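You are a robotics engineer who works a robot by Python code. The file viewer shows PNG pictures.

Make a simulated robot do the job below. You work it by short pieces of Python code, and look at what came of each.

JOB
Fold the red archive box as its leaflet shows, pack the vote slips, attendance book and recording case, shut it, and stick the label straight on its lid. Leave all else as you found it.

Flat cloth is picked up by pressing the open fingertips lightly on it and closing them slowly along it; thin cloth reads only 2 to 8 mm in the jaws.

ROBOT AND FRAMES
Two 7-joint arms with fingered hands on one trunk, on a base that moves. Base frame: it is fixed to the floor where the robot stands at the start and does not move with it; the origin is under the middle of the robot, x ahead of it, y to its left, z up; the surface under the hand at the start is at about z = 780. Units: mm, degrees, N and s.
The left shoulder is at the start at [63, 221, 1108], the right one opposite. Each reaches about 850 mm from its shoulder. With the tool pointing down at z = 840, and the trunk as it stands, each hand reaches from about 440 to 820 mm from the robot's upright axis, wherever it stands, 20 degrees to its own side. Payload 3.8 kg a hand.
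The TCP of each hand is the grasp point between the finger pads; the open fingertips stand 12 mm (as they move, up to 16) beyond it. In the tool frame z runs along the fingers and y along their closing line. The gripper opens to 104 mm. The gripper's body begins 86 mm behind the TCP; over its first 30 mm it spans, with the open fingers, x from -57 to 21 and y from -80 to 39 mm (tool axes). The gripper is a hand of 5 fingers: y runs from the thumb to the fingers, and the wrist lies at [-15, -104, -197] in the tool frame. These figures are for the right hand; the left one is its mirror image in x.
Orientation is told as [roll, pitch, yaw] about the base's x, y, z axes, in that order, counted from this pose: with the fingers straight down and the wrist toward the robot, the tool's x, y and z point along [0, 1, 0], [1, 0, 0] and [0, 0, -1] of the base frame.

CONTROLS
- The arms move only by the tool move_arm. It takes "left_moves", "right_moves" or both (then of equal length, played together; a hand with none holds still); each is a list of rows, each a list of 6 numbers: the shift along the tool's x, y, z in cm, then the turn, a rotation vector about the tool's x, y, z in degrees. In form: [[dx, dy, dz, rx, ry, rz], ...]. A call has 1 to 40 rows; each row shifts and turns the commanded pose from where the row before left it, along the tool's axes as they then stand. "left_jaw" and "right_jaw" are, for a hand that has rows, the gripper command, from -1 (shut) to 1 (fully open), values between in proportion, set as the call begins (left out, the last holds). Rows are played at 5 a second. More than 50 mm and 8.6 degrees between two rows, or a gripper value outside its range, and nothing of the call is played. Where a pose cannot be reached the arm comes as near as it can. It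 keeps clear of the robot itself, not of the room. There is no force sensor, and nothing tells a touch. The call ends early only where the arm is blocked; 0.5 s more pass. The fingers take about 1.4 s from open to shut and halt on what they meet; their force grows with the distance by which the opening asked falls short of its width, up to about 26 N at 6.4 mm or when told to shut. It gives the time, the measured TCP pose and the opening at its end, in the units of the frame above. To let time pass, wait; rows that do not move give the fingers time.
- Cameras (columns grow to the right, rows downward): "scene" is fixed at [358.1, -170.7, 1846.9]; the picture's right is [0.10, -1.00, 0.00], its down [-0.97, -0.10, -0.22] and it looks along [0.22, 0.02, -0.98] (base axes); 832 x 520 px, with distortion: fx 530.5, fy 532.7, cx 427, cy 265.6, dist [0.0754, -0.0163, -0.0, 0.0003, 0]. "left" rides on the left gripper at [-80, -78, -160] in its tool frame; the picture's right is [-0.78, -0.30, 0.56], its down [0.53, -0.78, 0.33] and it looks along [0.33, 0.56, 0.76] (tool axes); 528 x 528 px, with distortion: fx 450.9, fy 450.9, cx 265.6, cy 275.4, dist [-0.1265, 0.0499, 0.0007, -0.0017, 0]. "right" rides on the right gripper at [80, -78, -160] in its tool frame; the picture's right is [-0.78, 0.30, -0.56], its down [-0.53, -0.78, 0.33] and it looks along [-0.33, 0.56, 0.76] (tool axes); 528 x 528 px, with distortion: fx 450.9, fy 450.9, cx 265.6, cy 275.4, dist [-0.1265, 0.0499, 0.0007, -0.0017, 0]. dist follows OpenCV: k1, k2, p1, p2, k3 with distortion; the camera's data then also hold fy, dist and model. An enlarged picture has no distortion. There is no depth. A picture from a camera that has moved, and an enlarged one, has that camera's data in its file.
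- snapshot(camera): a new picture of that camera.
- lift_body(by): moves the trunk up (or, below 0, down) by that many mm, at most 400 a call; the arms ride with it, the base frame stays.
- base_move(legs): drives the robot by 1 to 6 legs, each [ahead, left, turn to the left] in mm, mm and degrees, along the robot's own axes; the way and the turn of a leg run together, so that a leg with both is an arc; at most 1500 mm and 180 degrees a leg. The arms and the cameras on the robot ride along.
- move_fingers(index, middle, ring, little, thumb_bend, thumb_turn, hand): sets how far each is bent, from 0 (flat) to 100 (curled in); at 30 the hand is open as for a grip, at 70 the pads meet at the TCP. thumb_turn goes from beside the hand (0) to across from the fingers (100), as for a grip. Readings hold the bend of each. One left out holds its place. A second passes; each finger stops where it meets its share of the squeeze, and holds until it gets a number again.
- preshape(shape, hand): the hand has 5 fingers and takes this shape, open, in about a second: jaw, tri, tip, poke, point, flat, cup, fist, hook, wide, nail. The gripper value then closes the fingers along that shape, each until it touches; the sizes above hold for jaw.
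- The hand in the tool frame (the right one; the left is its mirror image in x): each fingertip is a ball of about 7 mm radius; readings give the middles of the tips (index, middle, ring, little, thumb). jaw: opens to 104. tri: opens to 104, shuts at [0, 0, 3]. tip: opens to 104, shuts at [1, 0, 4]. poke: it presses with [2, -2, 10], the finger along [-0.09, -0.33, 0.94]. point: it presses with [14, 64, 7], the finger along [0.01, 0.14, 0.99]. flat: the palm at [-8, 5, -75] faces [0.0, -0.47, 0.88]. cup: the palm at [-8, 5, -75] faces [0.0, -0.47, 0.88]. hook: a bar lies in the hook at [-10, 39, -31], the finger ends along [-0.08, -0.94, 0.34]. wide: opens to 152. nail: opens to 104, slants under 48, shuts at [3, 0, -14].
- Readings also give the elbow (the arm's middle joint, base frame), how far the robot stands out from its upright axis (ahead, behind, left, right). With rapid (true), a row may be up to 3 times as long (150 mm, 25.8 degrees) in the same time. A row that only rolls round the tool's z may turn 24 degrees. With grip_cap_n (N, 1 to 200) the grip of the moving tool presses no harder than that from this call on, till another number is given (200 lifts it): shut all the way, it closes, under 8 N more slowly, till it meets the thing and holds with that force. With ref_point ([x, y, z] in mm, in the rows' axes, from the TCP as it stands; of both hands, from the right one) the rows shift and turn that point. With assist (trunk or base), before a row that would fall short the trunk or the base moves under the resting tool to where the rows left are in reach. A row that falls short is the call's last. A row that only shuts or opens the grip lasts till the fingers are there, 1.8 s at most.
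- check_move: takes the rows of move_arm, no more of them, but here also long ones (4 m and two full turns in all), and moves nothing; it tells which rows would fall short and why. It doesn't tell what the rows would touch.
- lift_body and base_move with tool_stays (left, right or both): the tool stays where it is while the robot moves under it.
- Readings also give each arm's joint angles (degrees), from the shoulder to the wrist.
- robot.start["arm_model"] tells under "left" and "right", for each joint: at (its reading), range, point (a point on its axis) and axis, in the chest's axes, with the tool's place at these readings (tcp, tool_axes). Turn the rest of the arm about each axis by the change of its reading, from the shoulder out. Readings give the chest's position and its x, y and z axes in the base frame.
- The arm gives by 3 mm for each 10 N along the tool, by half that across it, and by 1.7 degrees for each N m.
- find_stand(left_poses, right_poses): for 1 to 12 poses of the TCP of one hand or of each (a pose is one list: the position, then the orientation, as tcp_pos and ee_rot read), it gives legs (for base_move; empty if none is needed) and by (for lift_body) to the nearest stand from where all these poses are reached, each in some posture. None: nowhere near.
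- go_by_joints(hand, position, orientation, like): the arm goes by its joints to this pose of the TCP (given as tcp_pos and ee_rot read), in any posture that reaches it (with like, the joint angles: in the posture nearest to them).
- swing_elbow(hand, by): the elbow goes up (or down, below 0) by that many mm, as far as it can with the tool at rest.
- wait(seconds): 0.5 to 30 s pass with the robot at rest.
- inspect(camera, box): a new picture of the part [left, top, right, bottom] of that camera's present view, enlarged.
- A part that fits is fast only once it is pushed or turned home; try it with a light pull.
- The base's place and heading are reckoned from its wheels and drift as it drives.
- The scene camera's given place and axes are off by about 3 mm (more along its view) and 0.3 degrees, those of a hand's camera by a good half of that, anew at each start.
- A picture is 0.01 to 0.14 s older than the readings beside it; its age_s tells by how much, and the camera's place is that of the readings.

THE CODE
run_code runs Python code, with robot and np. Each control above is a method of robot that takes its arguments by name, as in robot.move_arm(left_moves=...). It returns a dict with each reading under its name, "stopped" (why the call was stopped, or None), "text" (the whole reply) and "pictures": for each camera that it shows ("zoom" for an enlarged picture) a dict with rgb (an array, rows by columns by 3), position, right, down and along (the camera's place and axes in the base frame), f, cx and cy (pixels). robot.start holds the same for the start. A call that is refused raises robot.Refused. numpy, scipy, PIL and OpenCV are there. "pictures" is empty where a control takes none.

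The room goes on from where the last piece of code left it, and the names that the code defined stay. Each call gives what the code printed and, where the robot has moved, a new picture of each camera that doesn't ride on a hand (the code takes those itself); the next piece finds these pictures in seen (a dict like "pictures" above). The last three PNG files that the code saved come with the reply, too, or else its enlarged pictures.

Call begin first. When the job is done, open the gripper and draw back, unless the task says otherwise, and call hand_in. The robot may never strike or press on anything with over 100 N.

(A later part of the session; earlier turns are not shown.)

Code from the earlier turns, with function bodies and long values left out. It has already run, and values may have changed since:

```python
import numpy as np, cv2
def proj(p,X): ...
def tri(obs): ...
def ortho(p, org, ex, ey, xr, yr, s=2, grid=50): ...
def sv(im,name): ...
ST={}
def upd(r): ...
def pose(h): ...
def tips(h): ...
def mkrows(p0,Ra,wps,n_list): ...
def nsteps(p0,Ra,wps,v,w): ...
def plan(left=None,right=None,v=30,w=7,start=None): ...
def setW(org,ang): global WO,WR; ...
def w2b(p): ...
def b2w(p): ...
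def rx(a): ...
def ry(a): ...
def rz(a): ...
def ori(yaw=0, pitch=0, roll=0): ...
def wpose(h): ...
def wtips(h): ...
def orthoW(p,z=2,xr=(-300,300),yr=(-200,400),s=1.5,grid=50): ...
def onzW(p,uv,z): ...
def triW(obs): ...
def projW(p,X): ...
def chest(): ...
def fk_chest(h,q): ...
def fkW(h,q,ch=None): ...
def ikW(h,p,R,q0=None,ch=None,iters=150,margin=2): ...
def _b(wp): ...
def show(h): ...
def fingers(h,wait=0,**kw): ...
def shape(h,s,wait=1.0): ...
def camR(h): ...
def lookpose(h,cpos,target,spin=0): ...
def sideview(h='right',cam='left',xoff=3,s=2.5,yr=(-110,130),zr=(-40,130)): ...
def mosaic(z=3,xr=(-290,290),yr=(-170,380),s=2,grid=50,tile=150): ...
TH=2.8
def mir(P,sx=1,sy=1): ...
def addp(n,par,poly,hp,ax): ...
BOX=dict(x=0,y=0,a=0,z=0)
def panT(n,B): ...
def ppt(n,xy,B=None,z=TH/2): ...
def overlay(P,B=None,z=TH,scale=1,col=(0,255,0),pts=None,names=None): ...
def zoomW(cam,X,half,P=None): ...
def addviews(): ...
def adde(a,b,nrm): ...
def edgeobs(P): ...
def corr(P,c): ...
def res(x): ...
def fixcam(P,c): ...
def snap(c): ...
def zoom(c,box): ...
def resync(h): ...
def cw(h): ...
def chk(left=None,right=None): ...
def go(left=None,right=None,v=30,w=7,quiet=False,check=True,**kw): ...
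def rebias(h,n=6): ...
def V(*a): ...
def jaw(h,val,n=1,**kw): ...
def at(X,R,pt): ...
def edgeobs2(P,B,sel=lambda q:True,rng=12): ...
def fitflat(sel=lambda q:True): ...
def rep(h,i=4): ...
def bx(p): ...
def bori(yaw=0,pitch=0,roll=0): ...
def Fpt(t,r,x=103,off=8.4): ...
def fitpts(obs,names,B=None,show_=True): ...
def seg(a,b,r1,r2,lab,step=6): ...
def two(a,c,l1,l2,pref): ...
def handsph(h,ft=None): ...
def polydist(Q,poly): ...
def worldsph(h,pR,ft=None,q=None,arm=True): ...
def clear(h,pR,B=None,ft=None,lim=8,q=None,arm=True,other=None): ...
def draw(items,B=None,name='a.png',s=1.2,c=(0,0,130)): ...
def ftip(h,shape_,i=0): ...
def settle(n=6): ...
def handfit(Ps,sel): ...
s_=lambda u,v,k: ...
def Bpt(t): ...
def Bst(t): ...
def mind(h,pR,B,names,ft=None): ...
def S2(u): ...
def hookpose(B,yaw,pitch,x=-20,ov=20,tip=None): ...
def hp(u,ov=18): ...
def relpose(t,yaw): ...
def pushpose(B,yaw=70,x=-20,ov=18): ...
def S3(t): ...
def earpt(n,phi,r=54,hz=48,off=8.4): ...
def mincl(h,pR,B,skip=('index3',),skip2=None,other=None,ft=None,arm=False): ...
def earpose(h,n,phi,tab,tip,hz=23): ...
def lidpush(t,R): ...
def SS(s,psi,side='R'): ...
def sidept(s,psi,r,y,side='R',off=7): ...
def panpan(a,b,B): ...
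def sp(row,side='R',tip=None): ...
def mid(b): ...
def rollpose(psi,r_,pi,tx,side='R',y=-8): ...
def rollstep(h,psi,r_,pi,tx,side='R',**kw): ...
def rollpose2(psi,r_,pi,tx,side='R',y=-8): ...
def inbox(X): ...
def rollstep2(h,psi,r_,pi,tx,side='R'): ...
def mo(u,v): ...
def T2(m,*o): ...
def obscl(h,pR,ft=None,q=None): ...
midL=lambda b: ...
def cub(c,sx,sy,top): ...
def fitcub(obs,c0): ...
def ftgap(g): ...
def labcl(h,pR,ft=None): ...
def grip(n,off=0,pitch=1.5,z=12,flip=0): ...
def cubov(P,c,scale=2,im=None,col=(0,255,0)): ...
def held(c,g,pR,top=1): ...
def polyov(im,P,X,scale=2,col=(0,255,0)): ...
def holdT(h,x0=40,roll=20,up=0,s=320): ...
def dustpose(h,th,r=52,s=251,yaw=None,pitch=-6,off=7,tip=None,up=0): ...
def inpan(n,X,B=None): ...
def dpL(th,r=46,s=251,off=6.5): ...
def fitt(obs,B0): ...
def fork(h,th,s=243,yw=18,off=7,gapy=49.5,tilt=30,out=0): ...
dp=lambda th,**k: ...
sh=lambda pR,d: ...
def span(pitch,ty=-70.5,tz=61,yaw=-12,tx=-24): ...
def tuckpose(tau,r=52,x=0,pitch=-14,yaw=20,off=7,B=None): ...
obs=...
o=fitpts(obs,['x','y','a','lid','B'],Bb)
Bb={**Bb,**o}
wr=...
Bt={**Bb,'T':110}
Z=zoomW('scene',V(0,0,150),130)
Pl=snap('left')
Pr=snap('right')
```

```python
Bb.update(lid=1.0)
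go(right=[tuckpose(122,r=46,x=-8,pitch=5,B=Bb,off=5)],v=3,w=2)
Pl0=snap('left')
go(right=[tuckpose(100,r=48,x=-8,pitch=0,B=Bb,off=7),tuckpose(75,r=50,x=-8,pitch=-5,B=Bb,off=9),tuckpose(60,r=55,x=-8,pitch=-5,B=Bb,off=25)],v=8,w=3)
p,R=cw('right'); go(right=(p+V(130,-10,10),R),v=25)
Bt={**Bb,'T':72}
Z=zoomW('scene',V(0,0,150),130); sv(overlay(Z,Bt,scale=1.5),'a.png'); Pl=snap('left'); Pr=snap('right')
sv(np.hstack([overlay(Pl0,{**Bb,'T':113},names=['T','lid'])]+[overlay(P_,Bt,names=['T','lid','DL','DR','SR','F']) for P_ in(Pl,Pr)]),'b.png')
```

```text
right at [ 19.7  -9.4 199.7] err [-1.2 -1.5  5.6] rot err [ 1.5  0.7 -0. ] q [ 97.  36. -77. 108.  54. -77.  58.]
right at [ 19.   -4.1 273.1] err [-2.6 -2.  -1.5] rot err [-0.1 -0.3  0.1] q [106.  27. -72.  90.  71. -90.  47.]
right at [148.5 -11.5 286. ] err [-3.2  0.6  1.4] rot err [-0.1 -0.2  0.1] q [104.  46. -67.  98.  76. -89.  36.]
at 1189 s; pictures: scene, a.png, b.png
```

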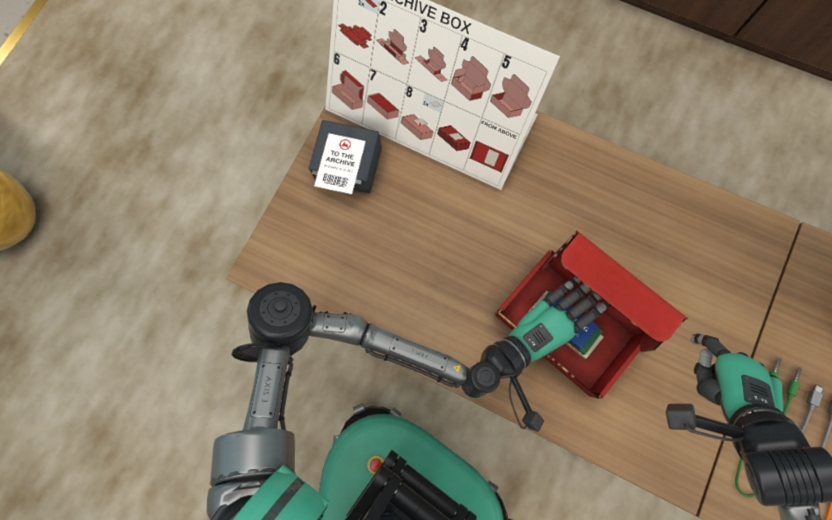

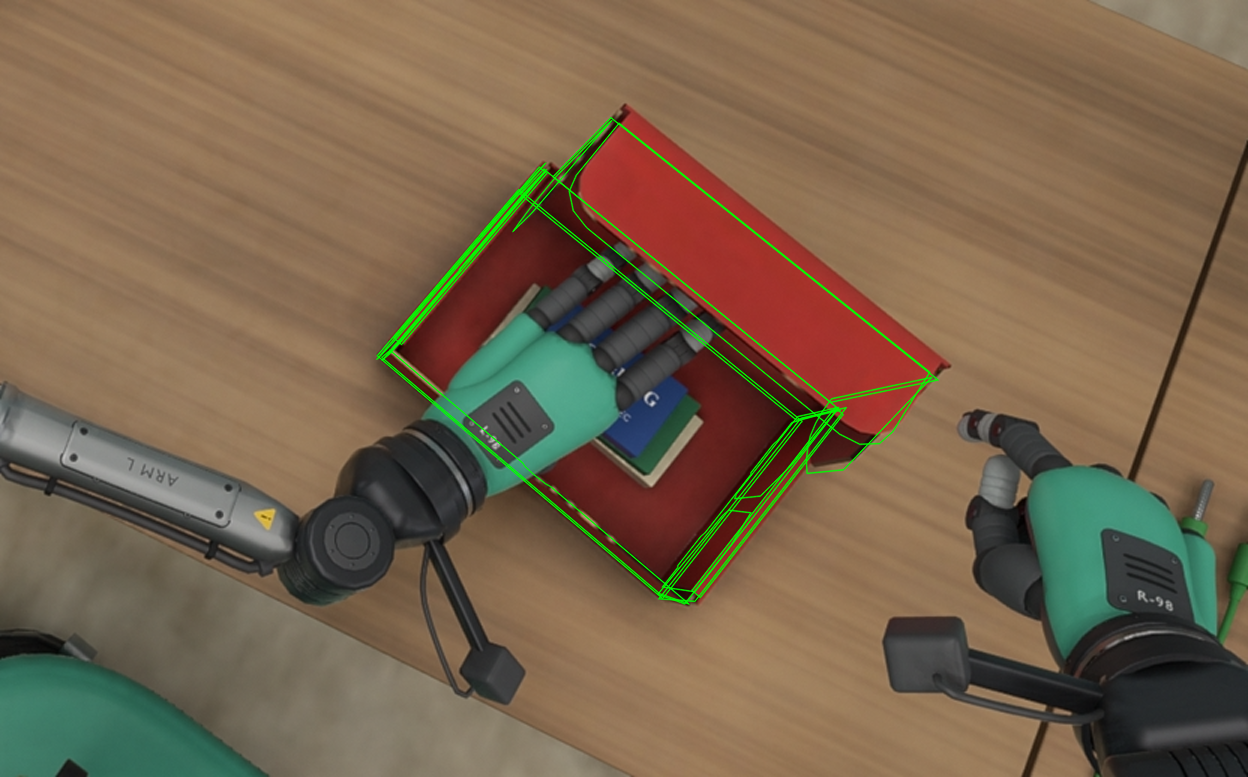

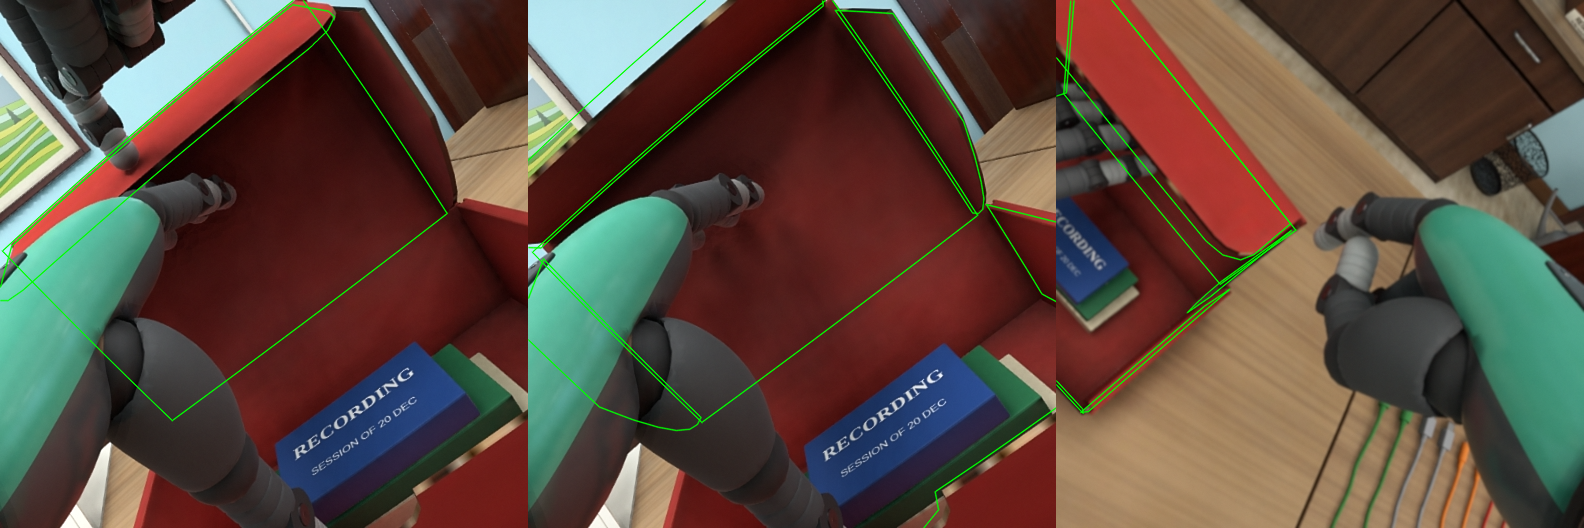

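```python
BOX.update({k:Bb[k] for k in('x','y','a','B')}); BOX.update(lid=-2.5,T=78)
p,R=cw('left')
wl=[(p+V(0,7,8),R),(p+V(0,3,34),R),(p+V(-15,-70,45),R),(V(-150,-110,190),ori(-35,10))]
for w_ in wl: print(clear('left',w_,lim=10))
go(left=wl,v=16)
shape('left','jaw'); jaw('left',0.0,n=3); print(ST['left_shape'],ST['left_finger_gap'],ST['left_fingertips'])
Z=zoomW('scene',V(0,20,120),125); sv(cv2.resize(Z['rgb'],None,fx=1.5,fy=1.5,interpolation=cv2.INTER_CUBIC),'a.png'); Pl=snap('left'); Pr=snap('right')
sv(np.hstack([overlay(P_,scale=1.4,names=['T','lid','DL','DR','SL','F']) for P_ in(Pl,Pr)]),'b.png')
```

```text
lid/middle3:4 F/thumb2:6 F/thumb3:6 lid/ring3:7  q[81, 41, -91, 114, -7, -55, 88]
T/middle1:3 T/middle2:3 T/ring1:8 T/ring2:8 lid/middle3:9  q[84, 42, -90, 117, -2, -57, 86]
  q[82, 49, -90, 133, -4, -66, 86]
  q[111, 75, -93, 133, 75, -51, 30]
left at [-149.3 -110.9  188.2] err [ 0.7 -0.9 -1.8] rot err [ 0.2 -0.   0.1] q [102.  75. -85. 134.  73. -52.  30.]
jaw 51.8 [[-6.0, 33.3, 4.0], [10.6, 32.6, 4.3], [28.6, 34.3, 0.5], [42.5, 35.8, -11.9], [-0.5, -34.0, 3.0]]
at 1196 s; pictures: scene, a.png, b.png
```

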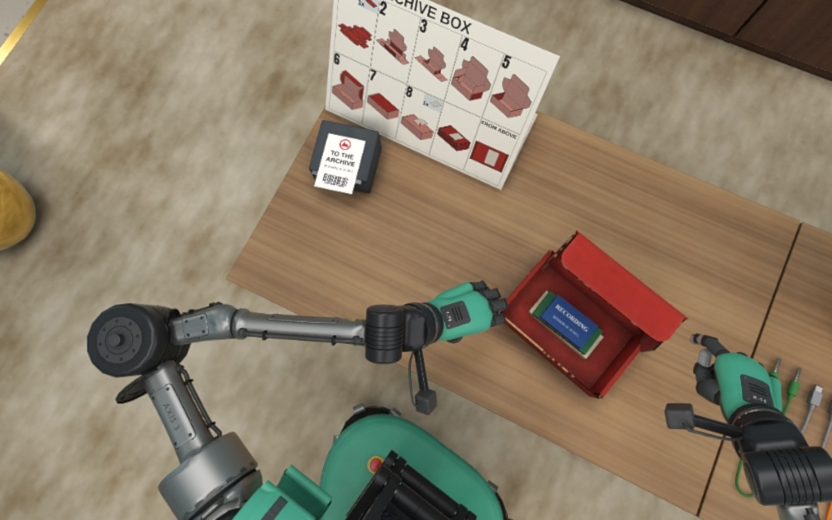

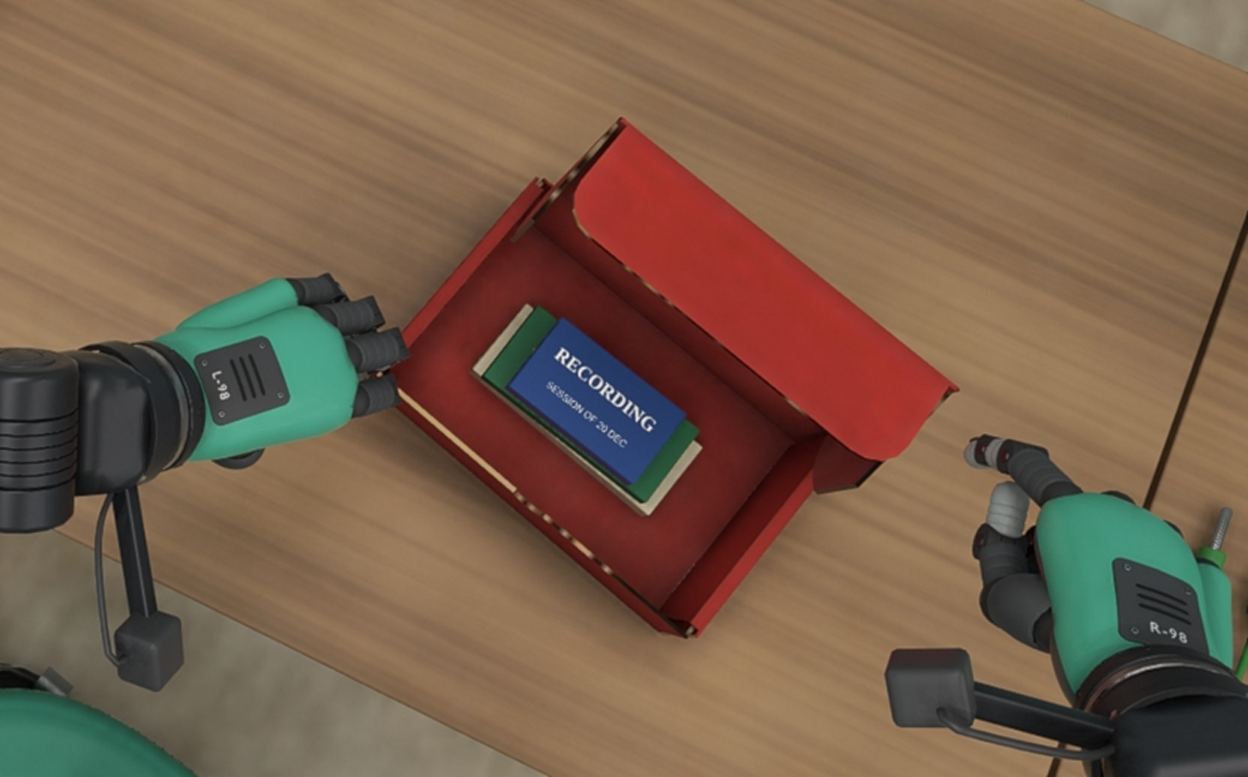

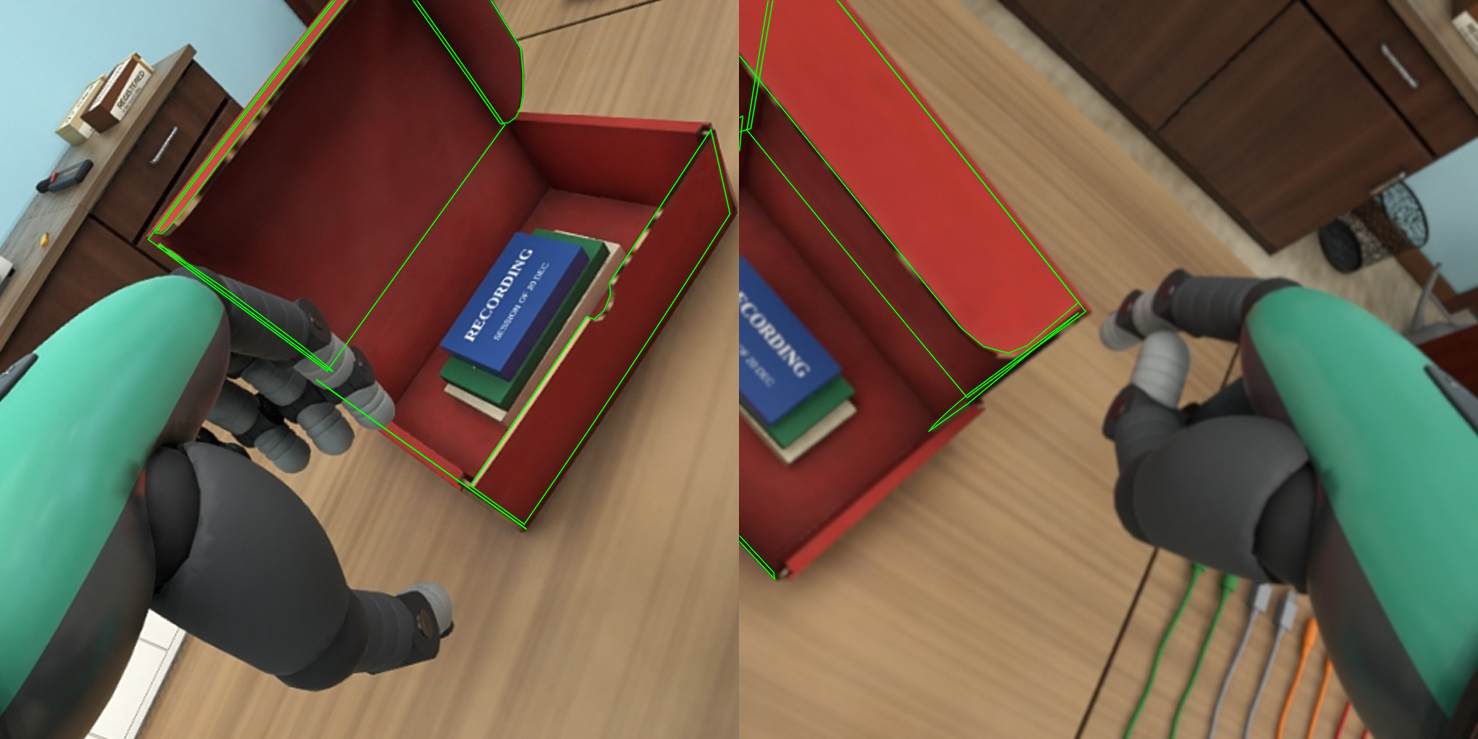

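```python
from scipy.optimize import brentq
FTL=np.array(ST['left_fingertips']); fT=V(0,33.2,4.1); tT=V(0,-34,3)
def lidpose(lam,tau,d=14,x=4,B=None,foff=7,toff=7):
    B={**(B or BOX)}; B['lid']=lam+90-B['B']; B['T']=tau
    Fp=ppt('lid',(x,296.3-d),B,-foff); D=np.linalg.norm(fT-tT)
    r=brentq(lambda r:np.linalg.norm(ppt('T',(x,296.3+r),B,-toff)-Fp)-D,5,90)
    v=(Fp-ppt('T',(x,296.3+r),B,-toff))@rz(B['a']); pi=np.degrees(np.arctan2(v[2],v[1]))+np.degrees(np.arctan2(fT[2]-tT[2],fT[1]-tT[1]))
    return at(Fp,ori(B['a'],pi),fT),r,pi,B
for lam,tau,d in ((-4,78,14),(10,82,14),(25,84,16),(40,84,18),(55,84,20),(58,108,30),(66,108,30),(72,100,30)):
    pR,r,pi,B_=lidpose(lam,tau,d); print(lam,tau,'r %.0f pitch %.0f'%(r,pi),np.round(pR[0]),'tip',inbox(ppt('T',(0,363),B_,0))[1:],clear('left',pR,B_,lim=5))
print('F top inner',inbox(ppt('F',(30,-148.3),z=TH)))
B_=lidpose(55,84,20)[3]; oth=worldsph('left',lidpose(55,84,20)[0]); tipR=V(13.5,63,-0.2)
for yw,pi,ro,z_ in ((60,-8,0,60),(70,-8,0,58),(70,-8,-15,55),(80,0,-10,55)):
    pR=at(bx((10,85,z_)),bori(yw,pi,0)@ry(-ro),tipR); print(yw,pi,ro,clear('right',pR,B_,lim=12,other=oth))
```

```text
-4 78 r 53 pitch -33 [  8.  86. 229.] tip [ 21.5 241.6] lid/middle3:-1 T/thumb3:0 lid/index3:0 lid/ring3:3  q[112, -9, -87, 19, 90, -93, 24] SHORT 31 mm 4 deg
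10 82 r 54 pitch -15 [  4.  48. 220.] tip [-17.5 219. ] lid/middle3:-1 T/thumb3:0 lid/index3:0 lid/ring3:3  q[111, 10, -86, 60, 81, -84, 45]
25 84 r 53 pitch -0 [  1.  13. 202.] tip [-51.2 187.9] lid/middle3:-1 T/thumb3:0 lid/index3:0 lid/ring3:3  q[107, 23, -87, 91, 64, -79, 64]
40 84 r 52 pitch 13 [ -2. -16. 176.] tip [-76.3 151.4] lid/middle3:-1 T/thumb3:0 lid/index3:0 lid/ring3:3  q[102, 30, -88, 110, 43, -79, 79]
55 84 r 51 pitch 26 [ -4. -37. 144.] tip [-91.2 109.7] lid/middle3:-1 T/thumb3:0 lid/index3:0 lid/ring3:3  q[92, 33, -91, 121, 18, -83, 88]
58 108 r 56 pitch 41 [ -3. -29. 125.] tip [-68.1  88.2] lid/middle3:-1 T/thumb3:0 lid/index3:0 lid/ring3:2  q[81, 33, -94, 121, -10, -83, 92]
66 108 r 56 pitch 49 [ -4. -35. 108.] tip [-68.7  68.2] lid/middle3:-1 F/thumb3:0 T/thumb3:0 lid/index3:0 lid/ring3:2  q[73, 33, -95, 119, -27, -83, 95]
72 100 r 51 pitch 47 [ -4. -41.  97.] tip [-76.6  54.1] F/thumb3:-4 lid/middle3:-1 T/thumb3:0 lid/index3:0 lid/ring3:3  q[73, 33, -95, 120, -25, -83, 95]
F top inner [ 30.  -80.5  74. ]
60 -8 0 B/index2:-1 B/index3:-1 lid/index2:-1 lid/index3:-1 lid/thumb2:-1 lid/thumb3:-1  q[87, 24, -74, 61, 84, -66, -22]
70 -8 0 B/index2:0 B/index3:0 lid/index2:0 lid/index3:0 lid/thumb2:1 lid/thumb3:1 B/thumb2:11 B/thumb3:11  q[88, 20, -72, 50, 90, -69, -39]
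70 -8 -15 B/index3:1 lid/thumb2:2 B/index2:3 lid/thumb3:3 lid/index2:4 lid/index3:4 B/thumb2:6 B/thumb3:7  q[92, 2, -67, 11, 98, -80, -54] SHORT 3 mm 1 deg
80 0 -10 B/thumb2:0 lid/thumb2:0 lid/thumb3:0 B/index3:1 B/thumb3:1 B/index2:3 lid/index2:3 lid/index3:4  q[92, 0, -65, 4, 103, -80, -73] SHORT 10 mm 1 deg
at 1196 s; pictures: none, as the robot has not moved
```

```python
tb=ST['left_bend'][4]; print(ST['left_bend'])
fingers('left',thumb_bend=25); print(ST['left_fingertips'])
def lidf(lam,pi,d=14,x=4,foff=7,B=None):
    B={**(B or BOX)}; B['lid']=lam+90-B['B']
    return at(ppt('lid',(x,296.3-d),B,-foff),ori(B['a'],pi),fT)
p1=lidf(-2,-6,foff=14)
wl=[(V(-90,-40,275),bori(-15,0)),(p1[0]+V(0,0,55),p1[1]),p1]
oth=worldsph('right',cw('right'))
for w_ in wl+[lidf(14,-18)]: print(clear('left',w_,{**BOX,'lid':BOX['lid'] if w_[0][1]>60 or w_[0][2]>260 else 14},lim=14,other=oth))
go(left=wl,v=20)
go(left=[lidf(0,-8),lidf(7,-13),lidf(14,-17)],v=6,w=2)
Bt={**BOX,'lid':14+90-BOX['B']}
Z=zoomW('scene',V(0,20,120),125); sv(overlay(Z,Bt,scale=1.5),'a.png'); Pl=snap('left'); Pr=snap('right')
sv(np.hstack([overlay(P_,Bt,scale=1.4,names=['T','lid','DL','DR','SL','F']) for P_ in(Pl,Pr)]),'b.png')
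```

```text
[50.0, 50.0, 50.0, 50.0, 50.0, 100.0]
[[-6.0, 33.3, 4.0], [10.6, 32.6, 4.3], [28.6, 34.3, 0.5], [42.5, 35.8, -11.9], [4.6, -62.7, 0.7]]
  q[114, 45, -81, 107, 79, -78, 44]
  q[114, 8, -85, 56, 76, -81, 44]
T/thumb2:4 T/thumb3:5 lid/middle3:6 lid/index3:7 other/cam:7 lid/ring3:8 T/index3:10 T/index2:11 T/little3:11  q[109, 10, -86, 62, 72, -77, 47]
lid/index3:1 lid/middle3:1 lid/ring3:4 T/middle3:8 T/index3:9 T/ring3:9 T/index2:12 T/little3:12 lid/index2:12  q[111, 9, -86, 59, 83, -86, 44]
left at [  8.6  78.8 213.2] err [ 1.  -2.6 -1.9] rot err [ 0.2 -0.  -0.5] q [111.  11. -90.  63.  76. -75.  48.]
left at [  5.6  39.  220.7] err [ 2.1 -0.4  0.8] rot err [ 0.2 -0.3 -0.3] q [112.  10. -87.  62.  83. -85.  46.]
at 1203 s; pictures: scene, a.png, b.png
```

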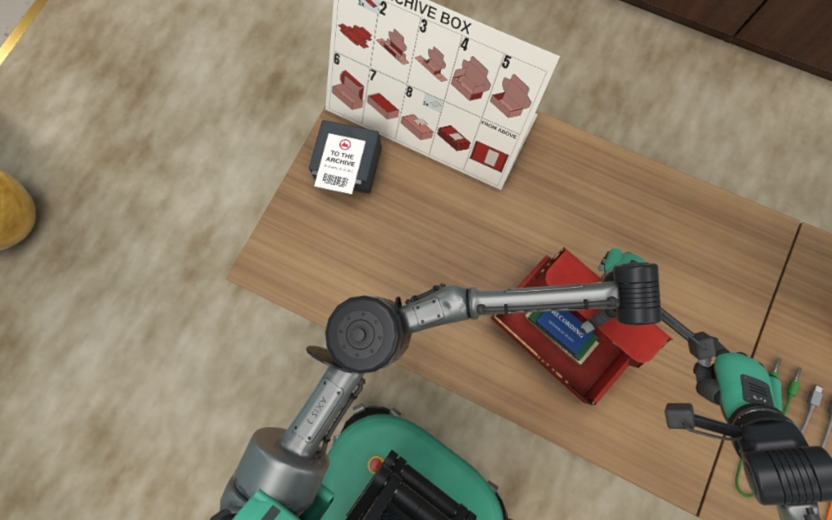

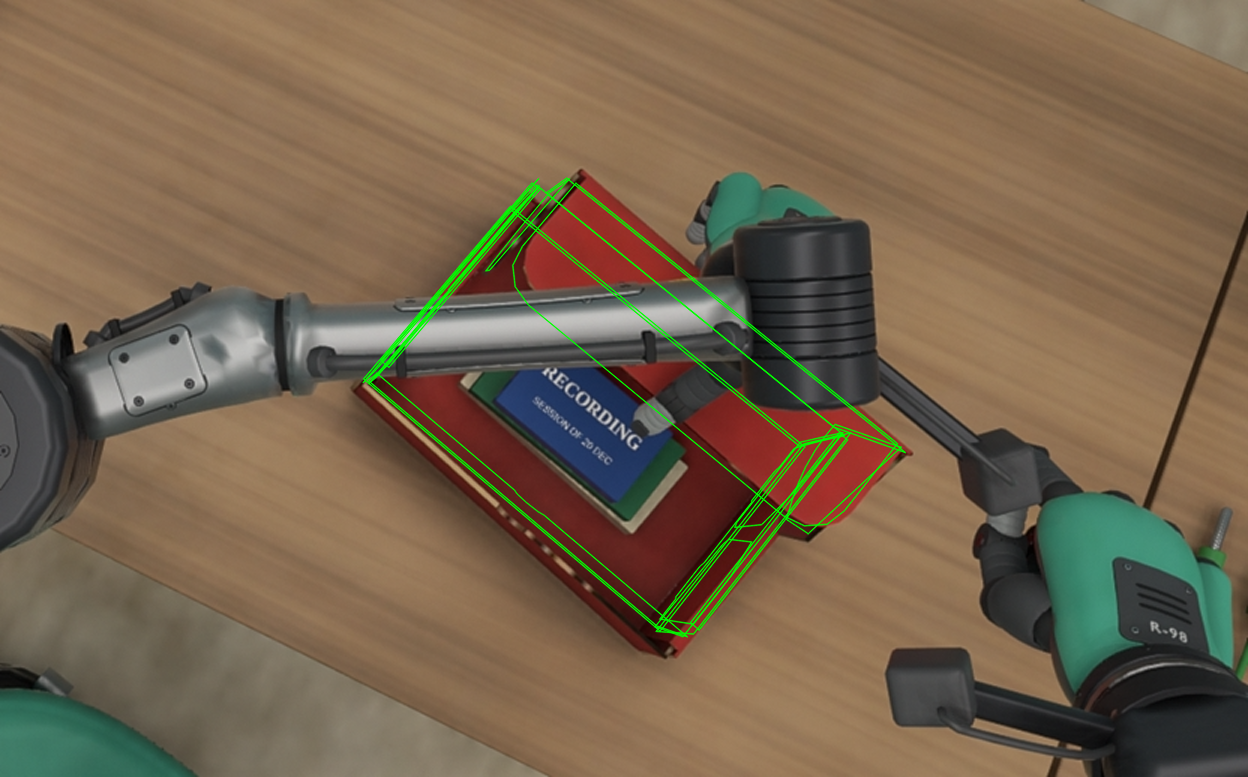

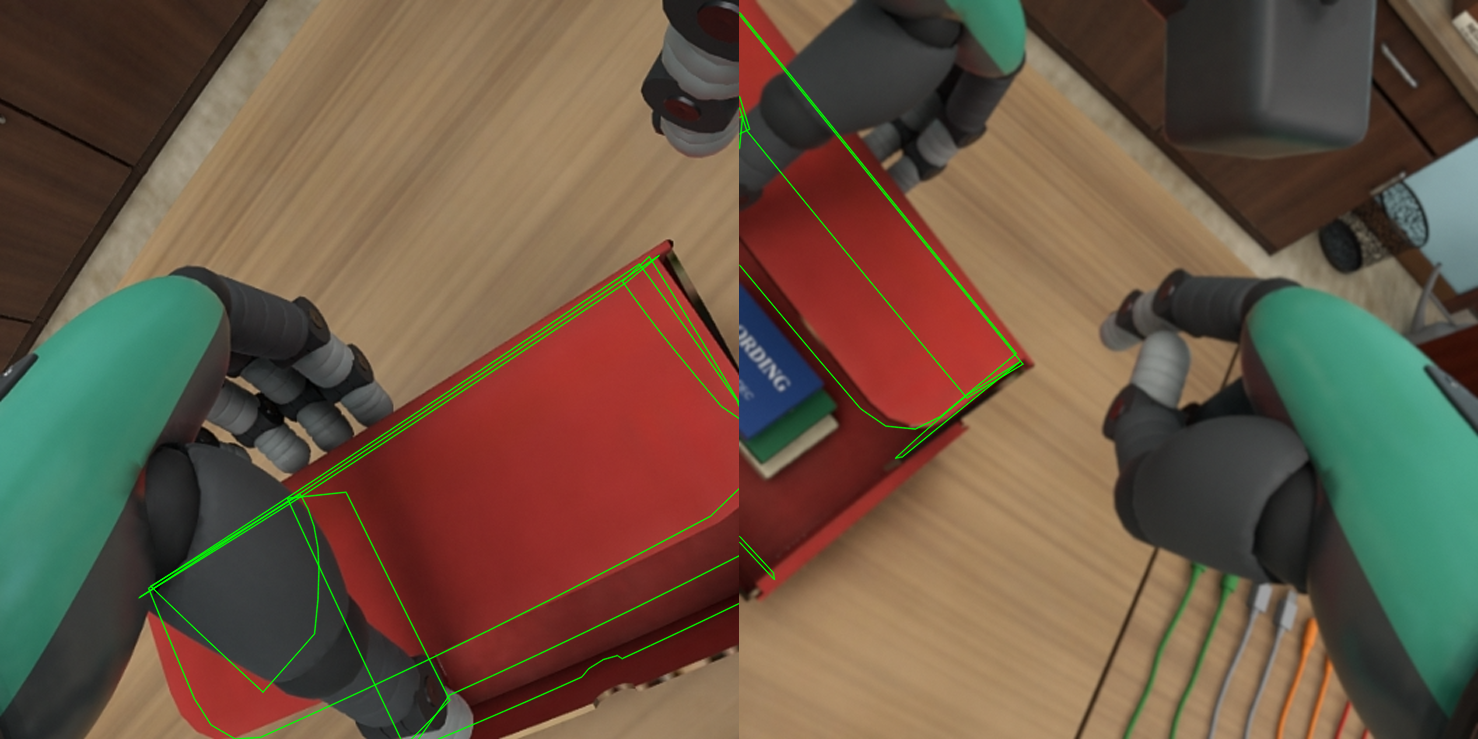

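```python
obs=[(Z,s_(353,386,1.5),'SL',(-119.3,-77),0),(Z,s_(666,656,1.5),'F',(116.3,-148.3),TH/2),(Z,s_(582,170,1.5),'lid',(-108.8,296.3),TH/2),(Z,s_(912,453,1.5),'lid',(108.8,296.3),TH/2),(Z,s_(810,540,1.5),'DR',(172,267),TH/2),(Pl,s_(671,241,1.4),'lid',(108.8,296.3),TH/2),(Pl,s_(598,706,1.4),'F',(-11,-148.3),TH/2),(Pr,s_(1033-739,365,1.4),'lid',(108.8,296.3),TH/2),(Pr,s_(750-739,595,1.4),'F',(116.3,-148.3),TH/2),(Pr,s_(962-739,424,1.4),'B',(116.3,148.3),TH/2)]
o=fitpts(obs,['x','y','a','lid','B'],{**BOX,'lid':6}); BOX.update(o)
p,R=cw('right'); go(right=(V(270,-40,190),ori(60,-10)),v=25)
lam0=BOX['lid']+BOX['B']-90; print(lam0,inpan('lid',wtips('left')))
pR,r,pi,B_=lidpose(lam0+2,74,15); print(pi,r,clear('left',pR,{**B_,'T':78},lim=5),chk(pR))
```

```text
{'x': -2.2, 'y': 8.5, 'a': -7.1, 'lid': 6.9, 'B': 91.2} res mm [-1.3  0.8  1.6  0.2 -0.8 -0.1  0.7  0.4  1.6  1.4 -1.8  0.6 -3.1 -2.9 -0.8  0.1 -1.8  2.8  0.1 -0.4]
right at [269.4 -41.2 191.4] err [-0.6 -1.2  1.4] rot err [0.1 0.  0.2] q [ 90.  63. -65.  93. 100. -83. -30.]
8.100000000000009 [[  9.4 281.1  -5.2]
 [ -7.2 281.3  -6.4]
 [-24.9 283.9  -6.7]
 [-39.  294.5 -12.9]
 [  1.3 324.3  80.9]]
-22.72469031378339 51.79594706933926 lid/index3:0 lid/middle3:2 lid/ring3:3  q[112, 5, -88, 50, 88, -89, 39] every row is in reach
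at 1205 s; pictures: scene
```

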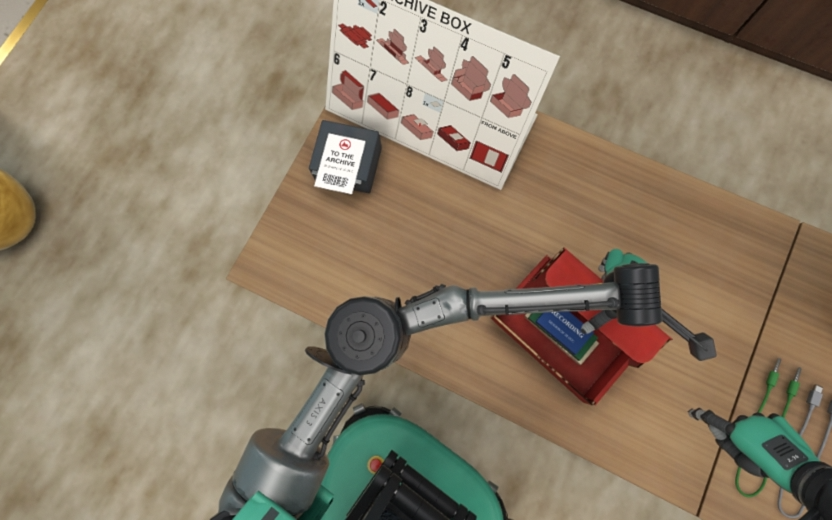

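```python
go(left=lidpose(lam0,72,15)[0],v=5,w=2)
fingers('left',thumb_bend=50); print(ST['left_fingertips'])
tT=V(0,*ST['left_fingertips'][4][1:])
go(left=[lidpose(lam0+1,83,15)[0],lidpose(15,84,15)[0],lidpose(22,84,15)[0],lidpose(28,84,15)[0]],v=5,w=2)
Bt=lidpose(28,82,15)[3]
Z=zoomW('scene',V(0,10,120),125); sv(overlay(Z,Bt,scale=1.5),'a.png'); Pl=snap('left'); Pr=snap('right')
sv(np.hstack([overlay(P_,Bt,scale=1.4,names=['T','lid','DL','DR','SR','F']) for P_ in(Pl,Pr)]),'b.png'); print(ST['left_fingertips'])
```

```text
left at [  8.2  42.2 224.7] err [ 2.  -1.1 -0.7] rot err [ 0.2 -0.  -0.3] q [112.  -1. -86.  38.  88. -92.  32.]
[[-5.6, 33.4, 4.1], [10.9, 34.7, 3.2], [28.6, 34.3, 0.5], [42.5, 35.8, -11.9], [-0.6, -34.4, 2.7]]
left at [  1.2  -6.7 197. ] err [ 1.2 -0.4 -0.4] rot err [ 0.1 -0.  -0.3] q [112.  27. -93. 100.  62. -75.  71.]
[[-5.6, 33.4, 4.1], [11.3, 34.6, 4.3], [28.6, 34.3, 0.5], [42.5, 35.8, -11.9], [-0.1, -31.6, 2.4]]
at 1212 s; pictures: scene, a.png, b.png
```

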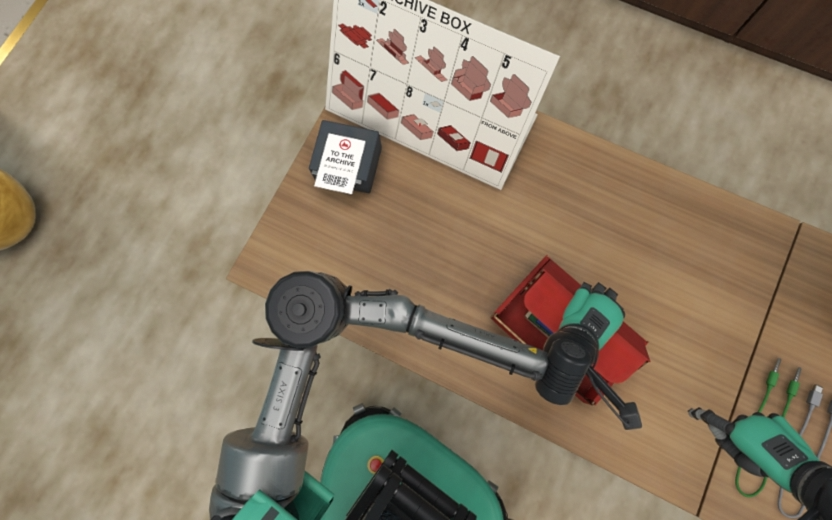

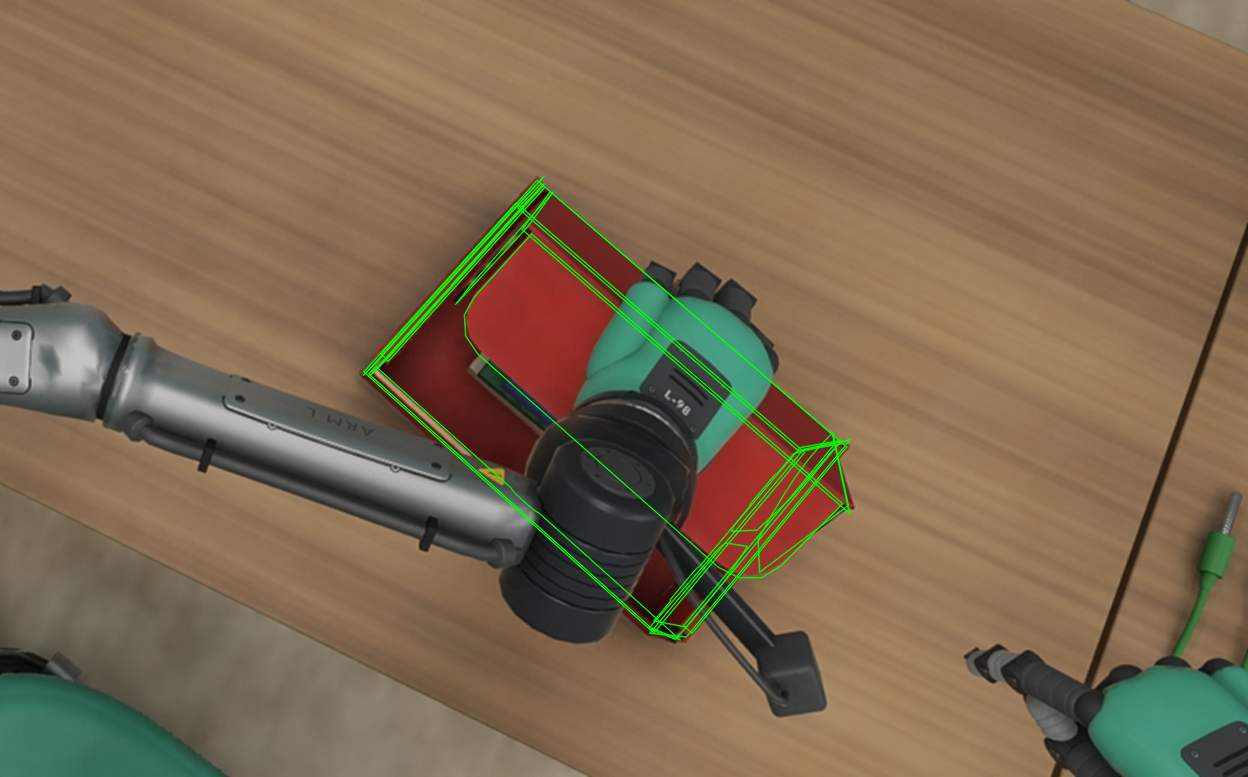

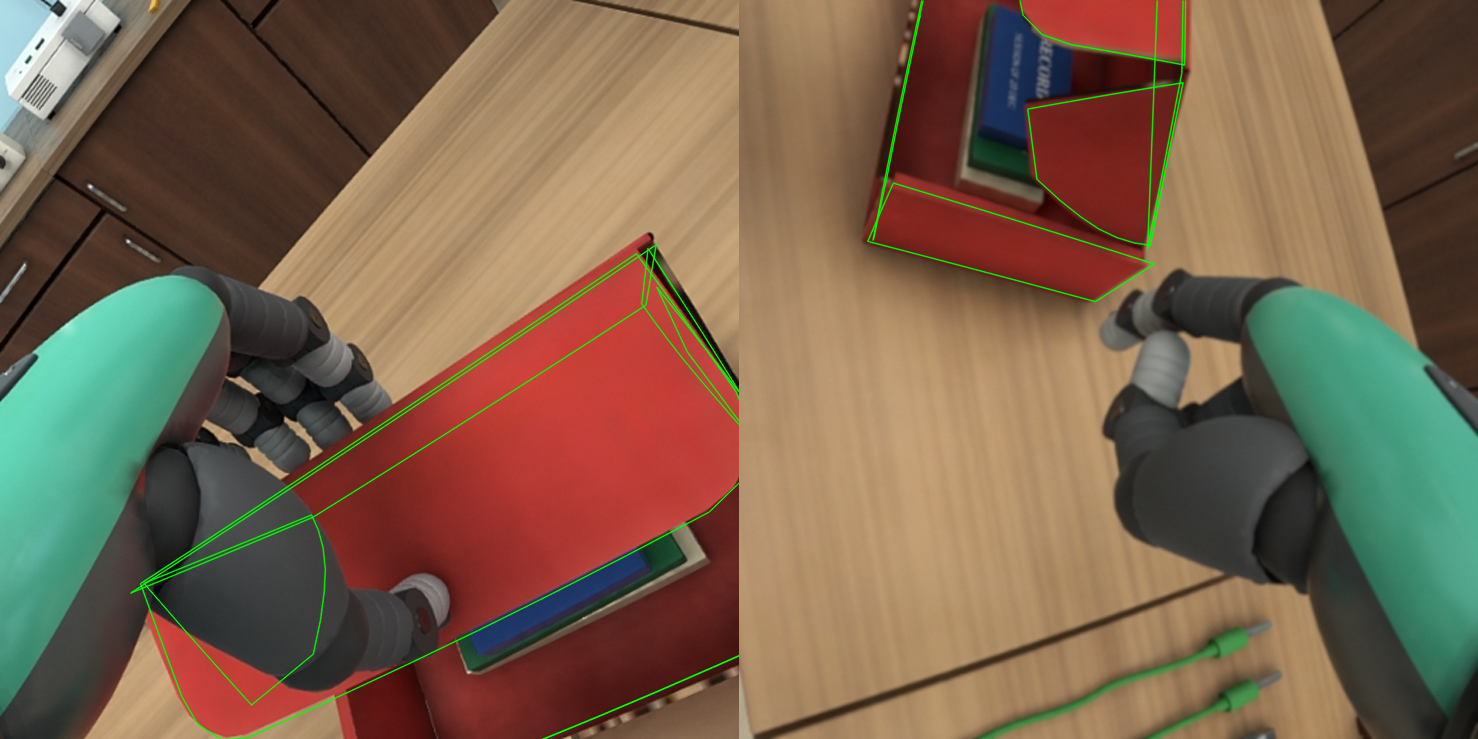

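```python
go(left=[lidpose(35,83,16)[0],lidpose(42,82,17)[0]],v=5,w=2)
Pr0=snap('right')
go(left=[lidpose(47,81,18)[0],lidpose(52,81,19)[0]],v=5,w=2)
Bt=lidpose(52,80,19)[3]
Z=zoomW('scene',V(0,0,100),115); sv(overlay(Z,Bt,scale=1.5,names=['lid','T','SL','F']),'a.png'); Pl=snap('left'); Pr=snap('right')
Zr=zoom('right',[60,0,360,230])
sv(np.hstack([overlay(Pl,Bt,names=['T','lid','F']),overlay(Pr,Bt,names=['T','lid','DL','DR','SR','F']),Zr['rgb']]),'b.png'); print(ST['left_fingertips'])
```

```text
left at [ -1.8 -34.1 172.9] err [ 1.4 -1.8  0. ] rot err [ 0.5 -0.1 -0.3] q [112.  31. -98. 115.  46. -75.  86.]
left at [ -3.9 -48.5 152.6] err [ 1.1 -2.1  0.9] rot err [ 0.3 -0.2 -0.3] q [ 109.   33. -102.  122.   32.  -77.   95.]
[[-5.6, 33.4, 4.1], [10.7, 34.2, 4.3], [28.6, 34.3, 0.5], [42.5, 35.8, -11.9], [-0.1, -31.6, 2.4]]
at 1215 s; pictures: scene, a.png, b.png
```

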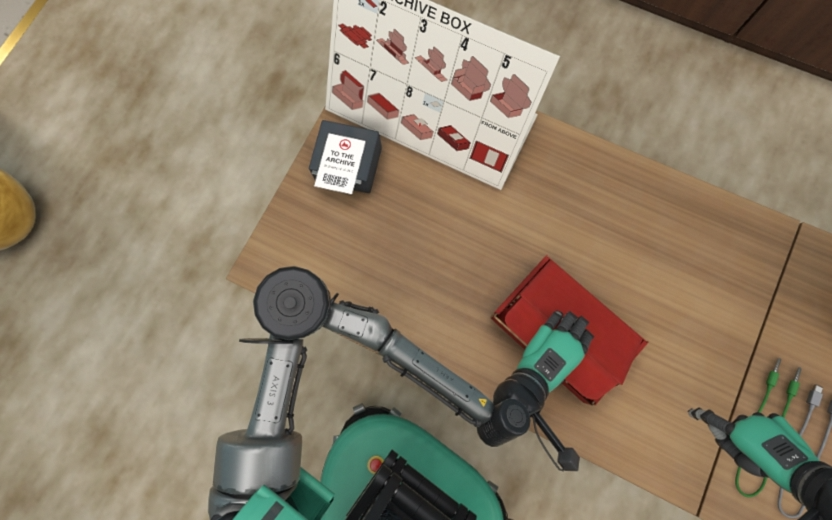

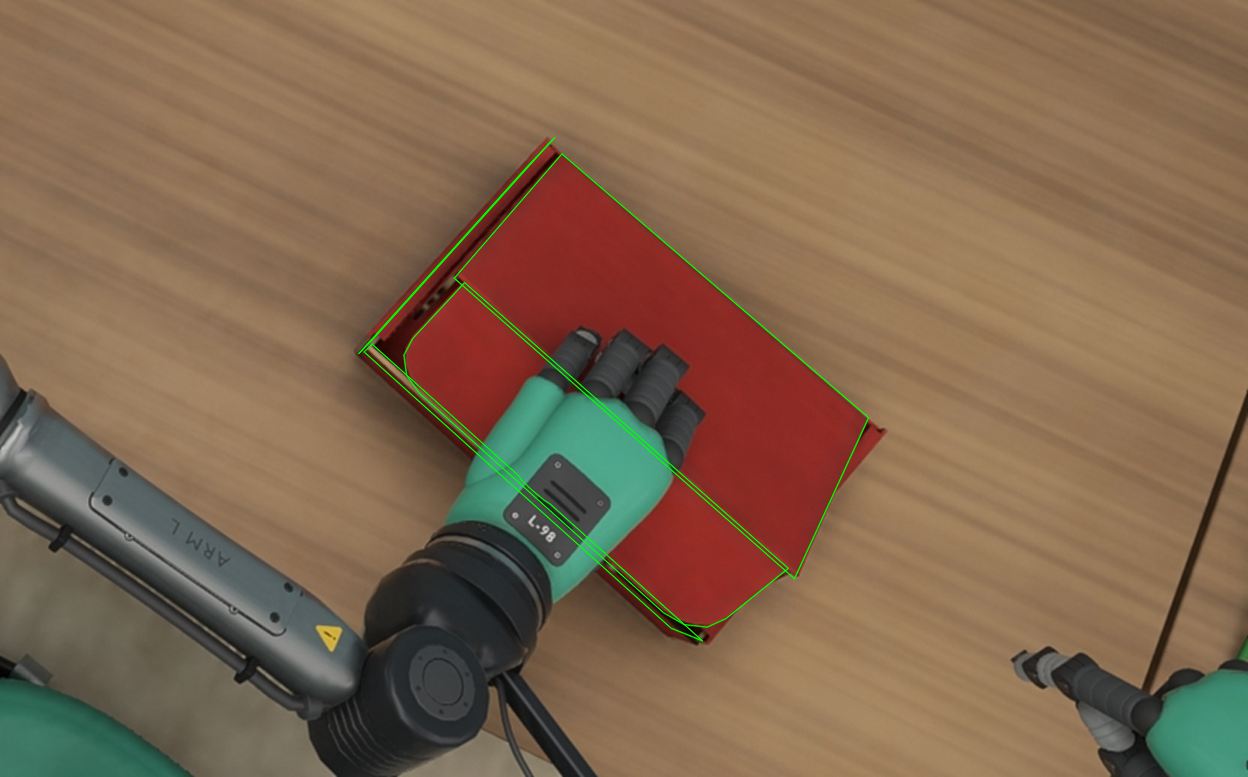

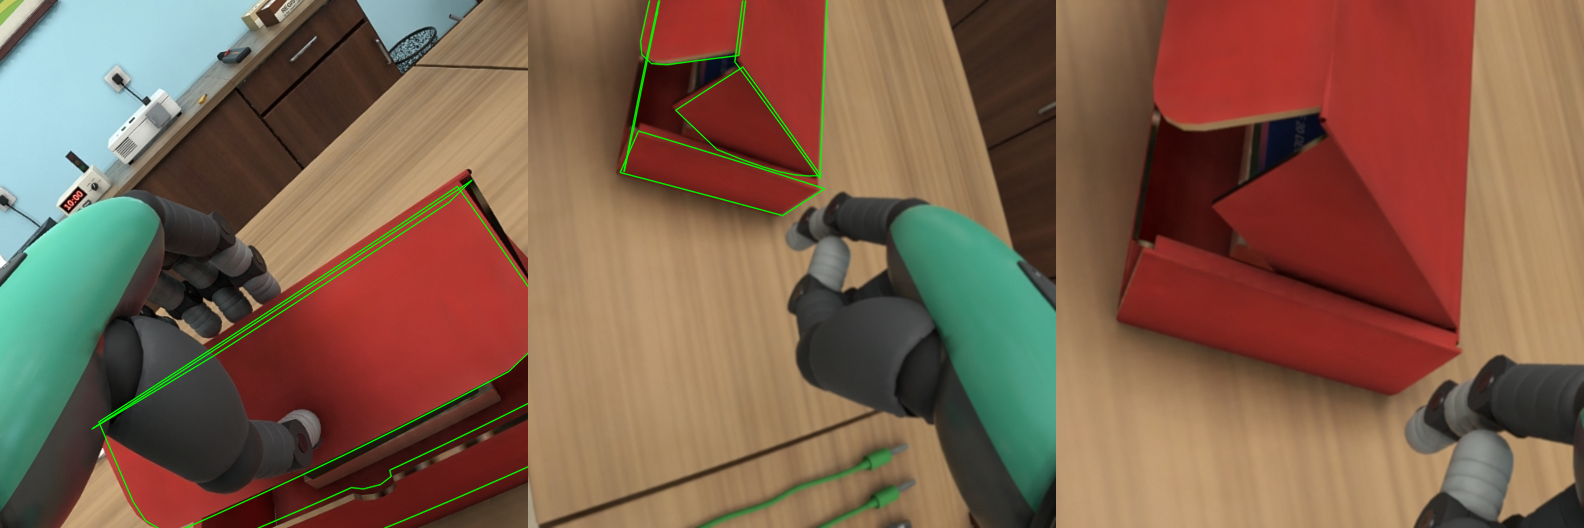

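```python
B_=lidpose(52,80,19)[3]; oth=worldsph('left',cw('left')); tipR=V(*ST['right_fingertips'][0]); print(tipR)
for yw,pi,ro,z_ in ((70,-8,0,60),(70,-18,0,58),(80,-10,0,58),(80,-20,0,58),(85,0,0,58),(75,-12,-8,58)):
    pR=at(bx((10,85.5,z_)),bori(yw,pi,0)@ry(-ro),tipR); print(yw,pi,ro,clear('right',pR,B_,lim=14,other=oth))
```

```text
[13.8 63.4  0. ]
70 -8 0 B/index2:2 B/index3:2 lid/index2:2 lid/index3:2 lid/thumb2:3 lid/thumb3:3 B/thumb2:13 B/thumb3:13  q[87, 24, -73, 58, 89, -69, -33]
70 -18 0 B/index2:2 B/index3:2 lid/index2:2 lid/index3:2 lid/thumb2:8 lid/thumb3:9  q[92, 15, -75, 47, 86, -77, -33]
80 -10 0 B/index2:2 B/index3:2 lid/index2:2 lid/index3:2 lid/thumb2:7 lid/thumb3:8 B/thumb2:11 B/thumb3:12  q[90, 17, -72, 44, 92, -74, -50]
80 -20 0 B/index2:3 B/index3:3 lid/index2:3 lid/index3:3 lid/thumb2:14  q[94, 7, -75, 32, 88, -81, -50]
85 0 0 B/index2:2 B/index3:2 lid/index2:2 lid/index3:2 lid/thumb2:3 lid/thumb3:3 B/thumb2:4 B/thumb3:4  q[86, 18, -68, 42, 100, -72, -62]
75 -12 -8 B/index3:3 B/index2:4 lid/index2:4 lid/index3:4 lid/thumb2:9 lid/thumb3:9 B/thumb2:13 B/thumb3:13  q[92, 11, -72, 32, 95, -79, -47]
at 1215 s; pictures: none, as the robot has not moved
```

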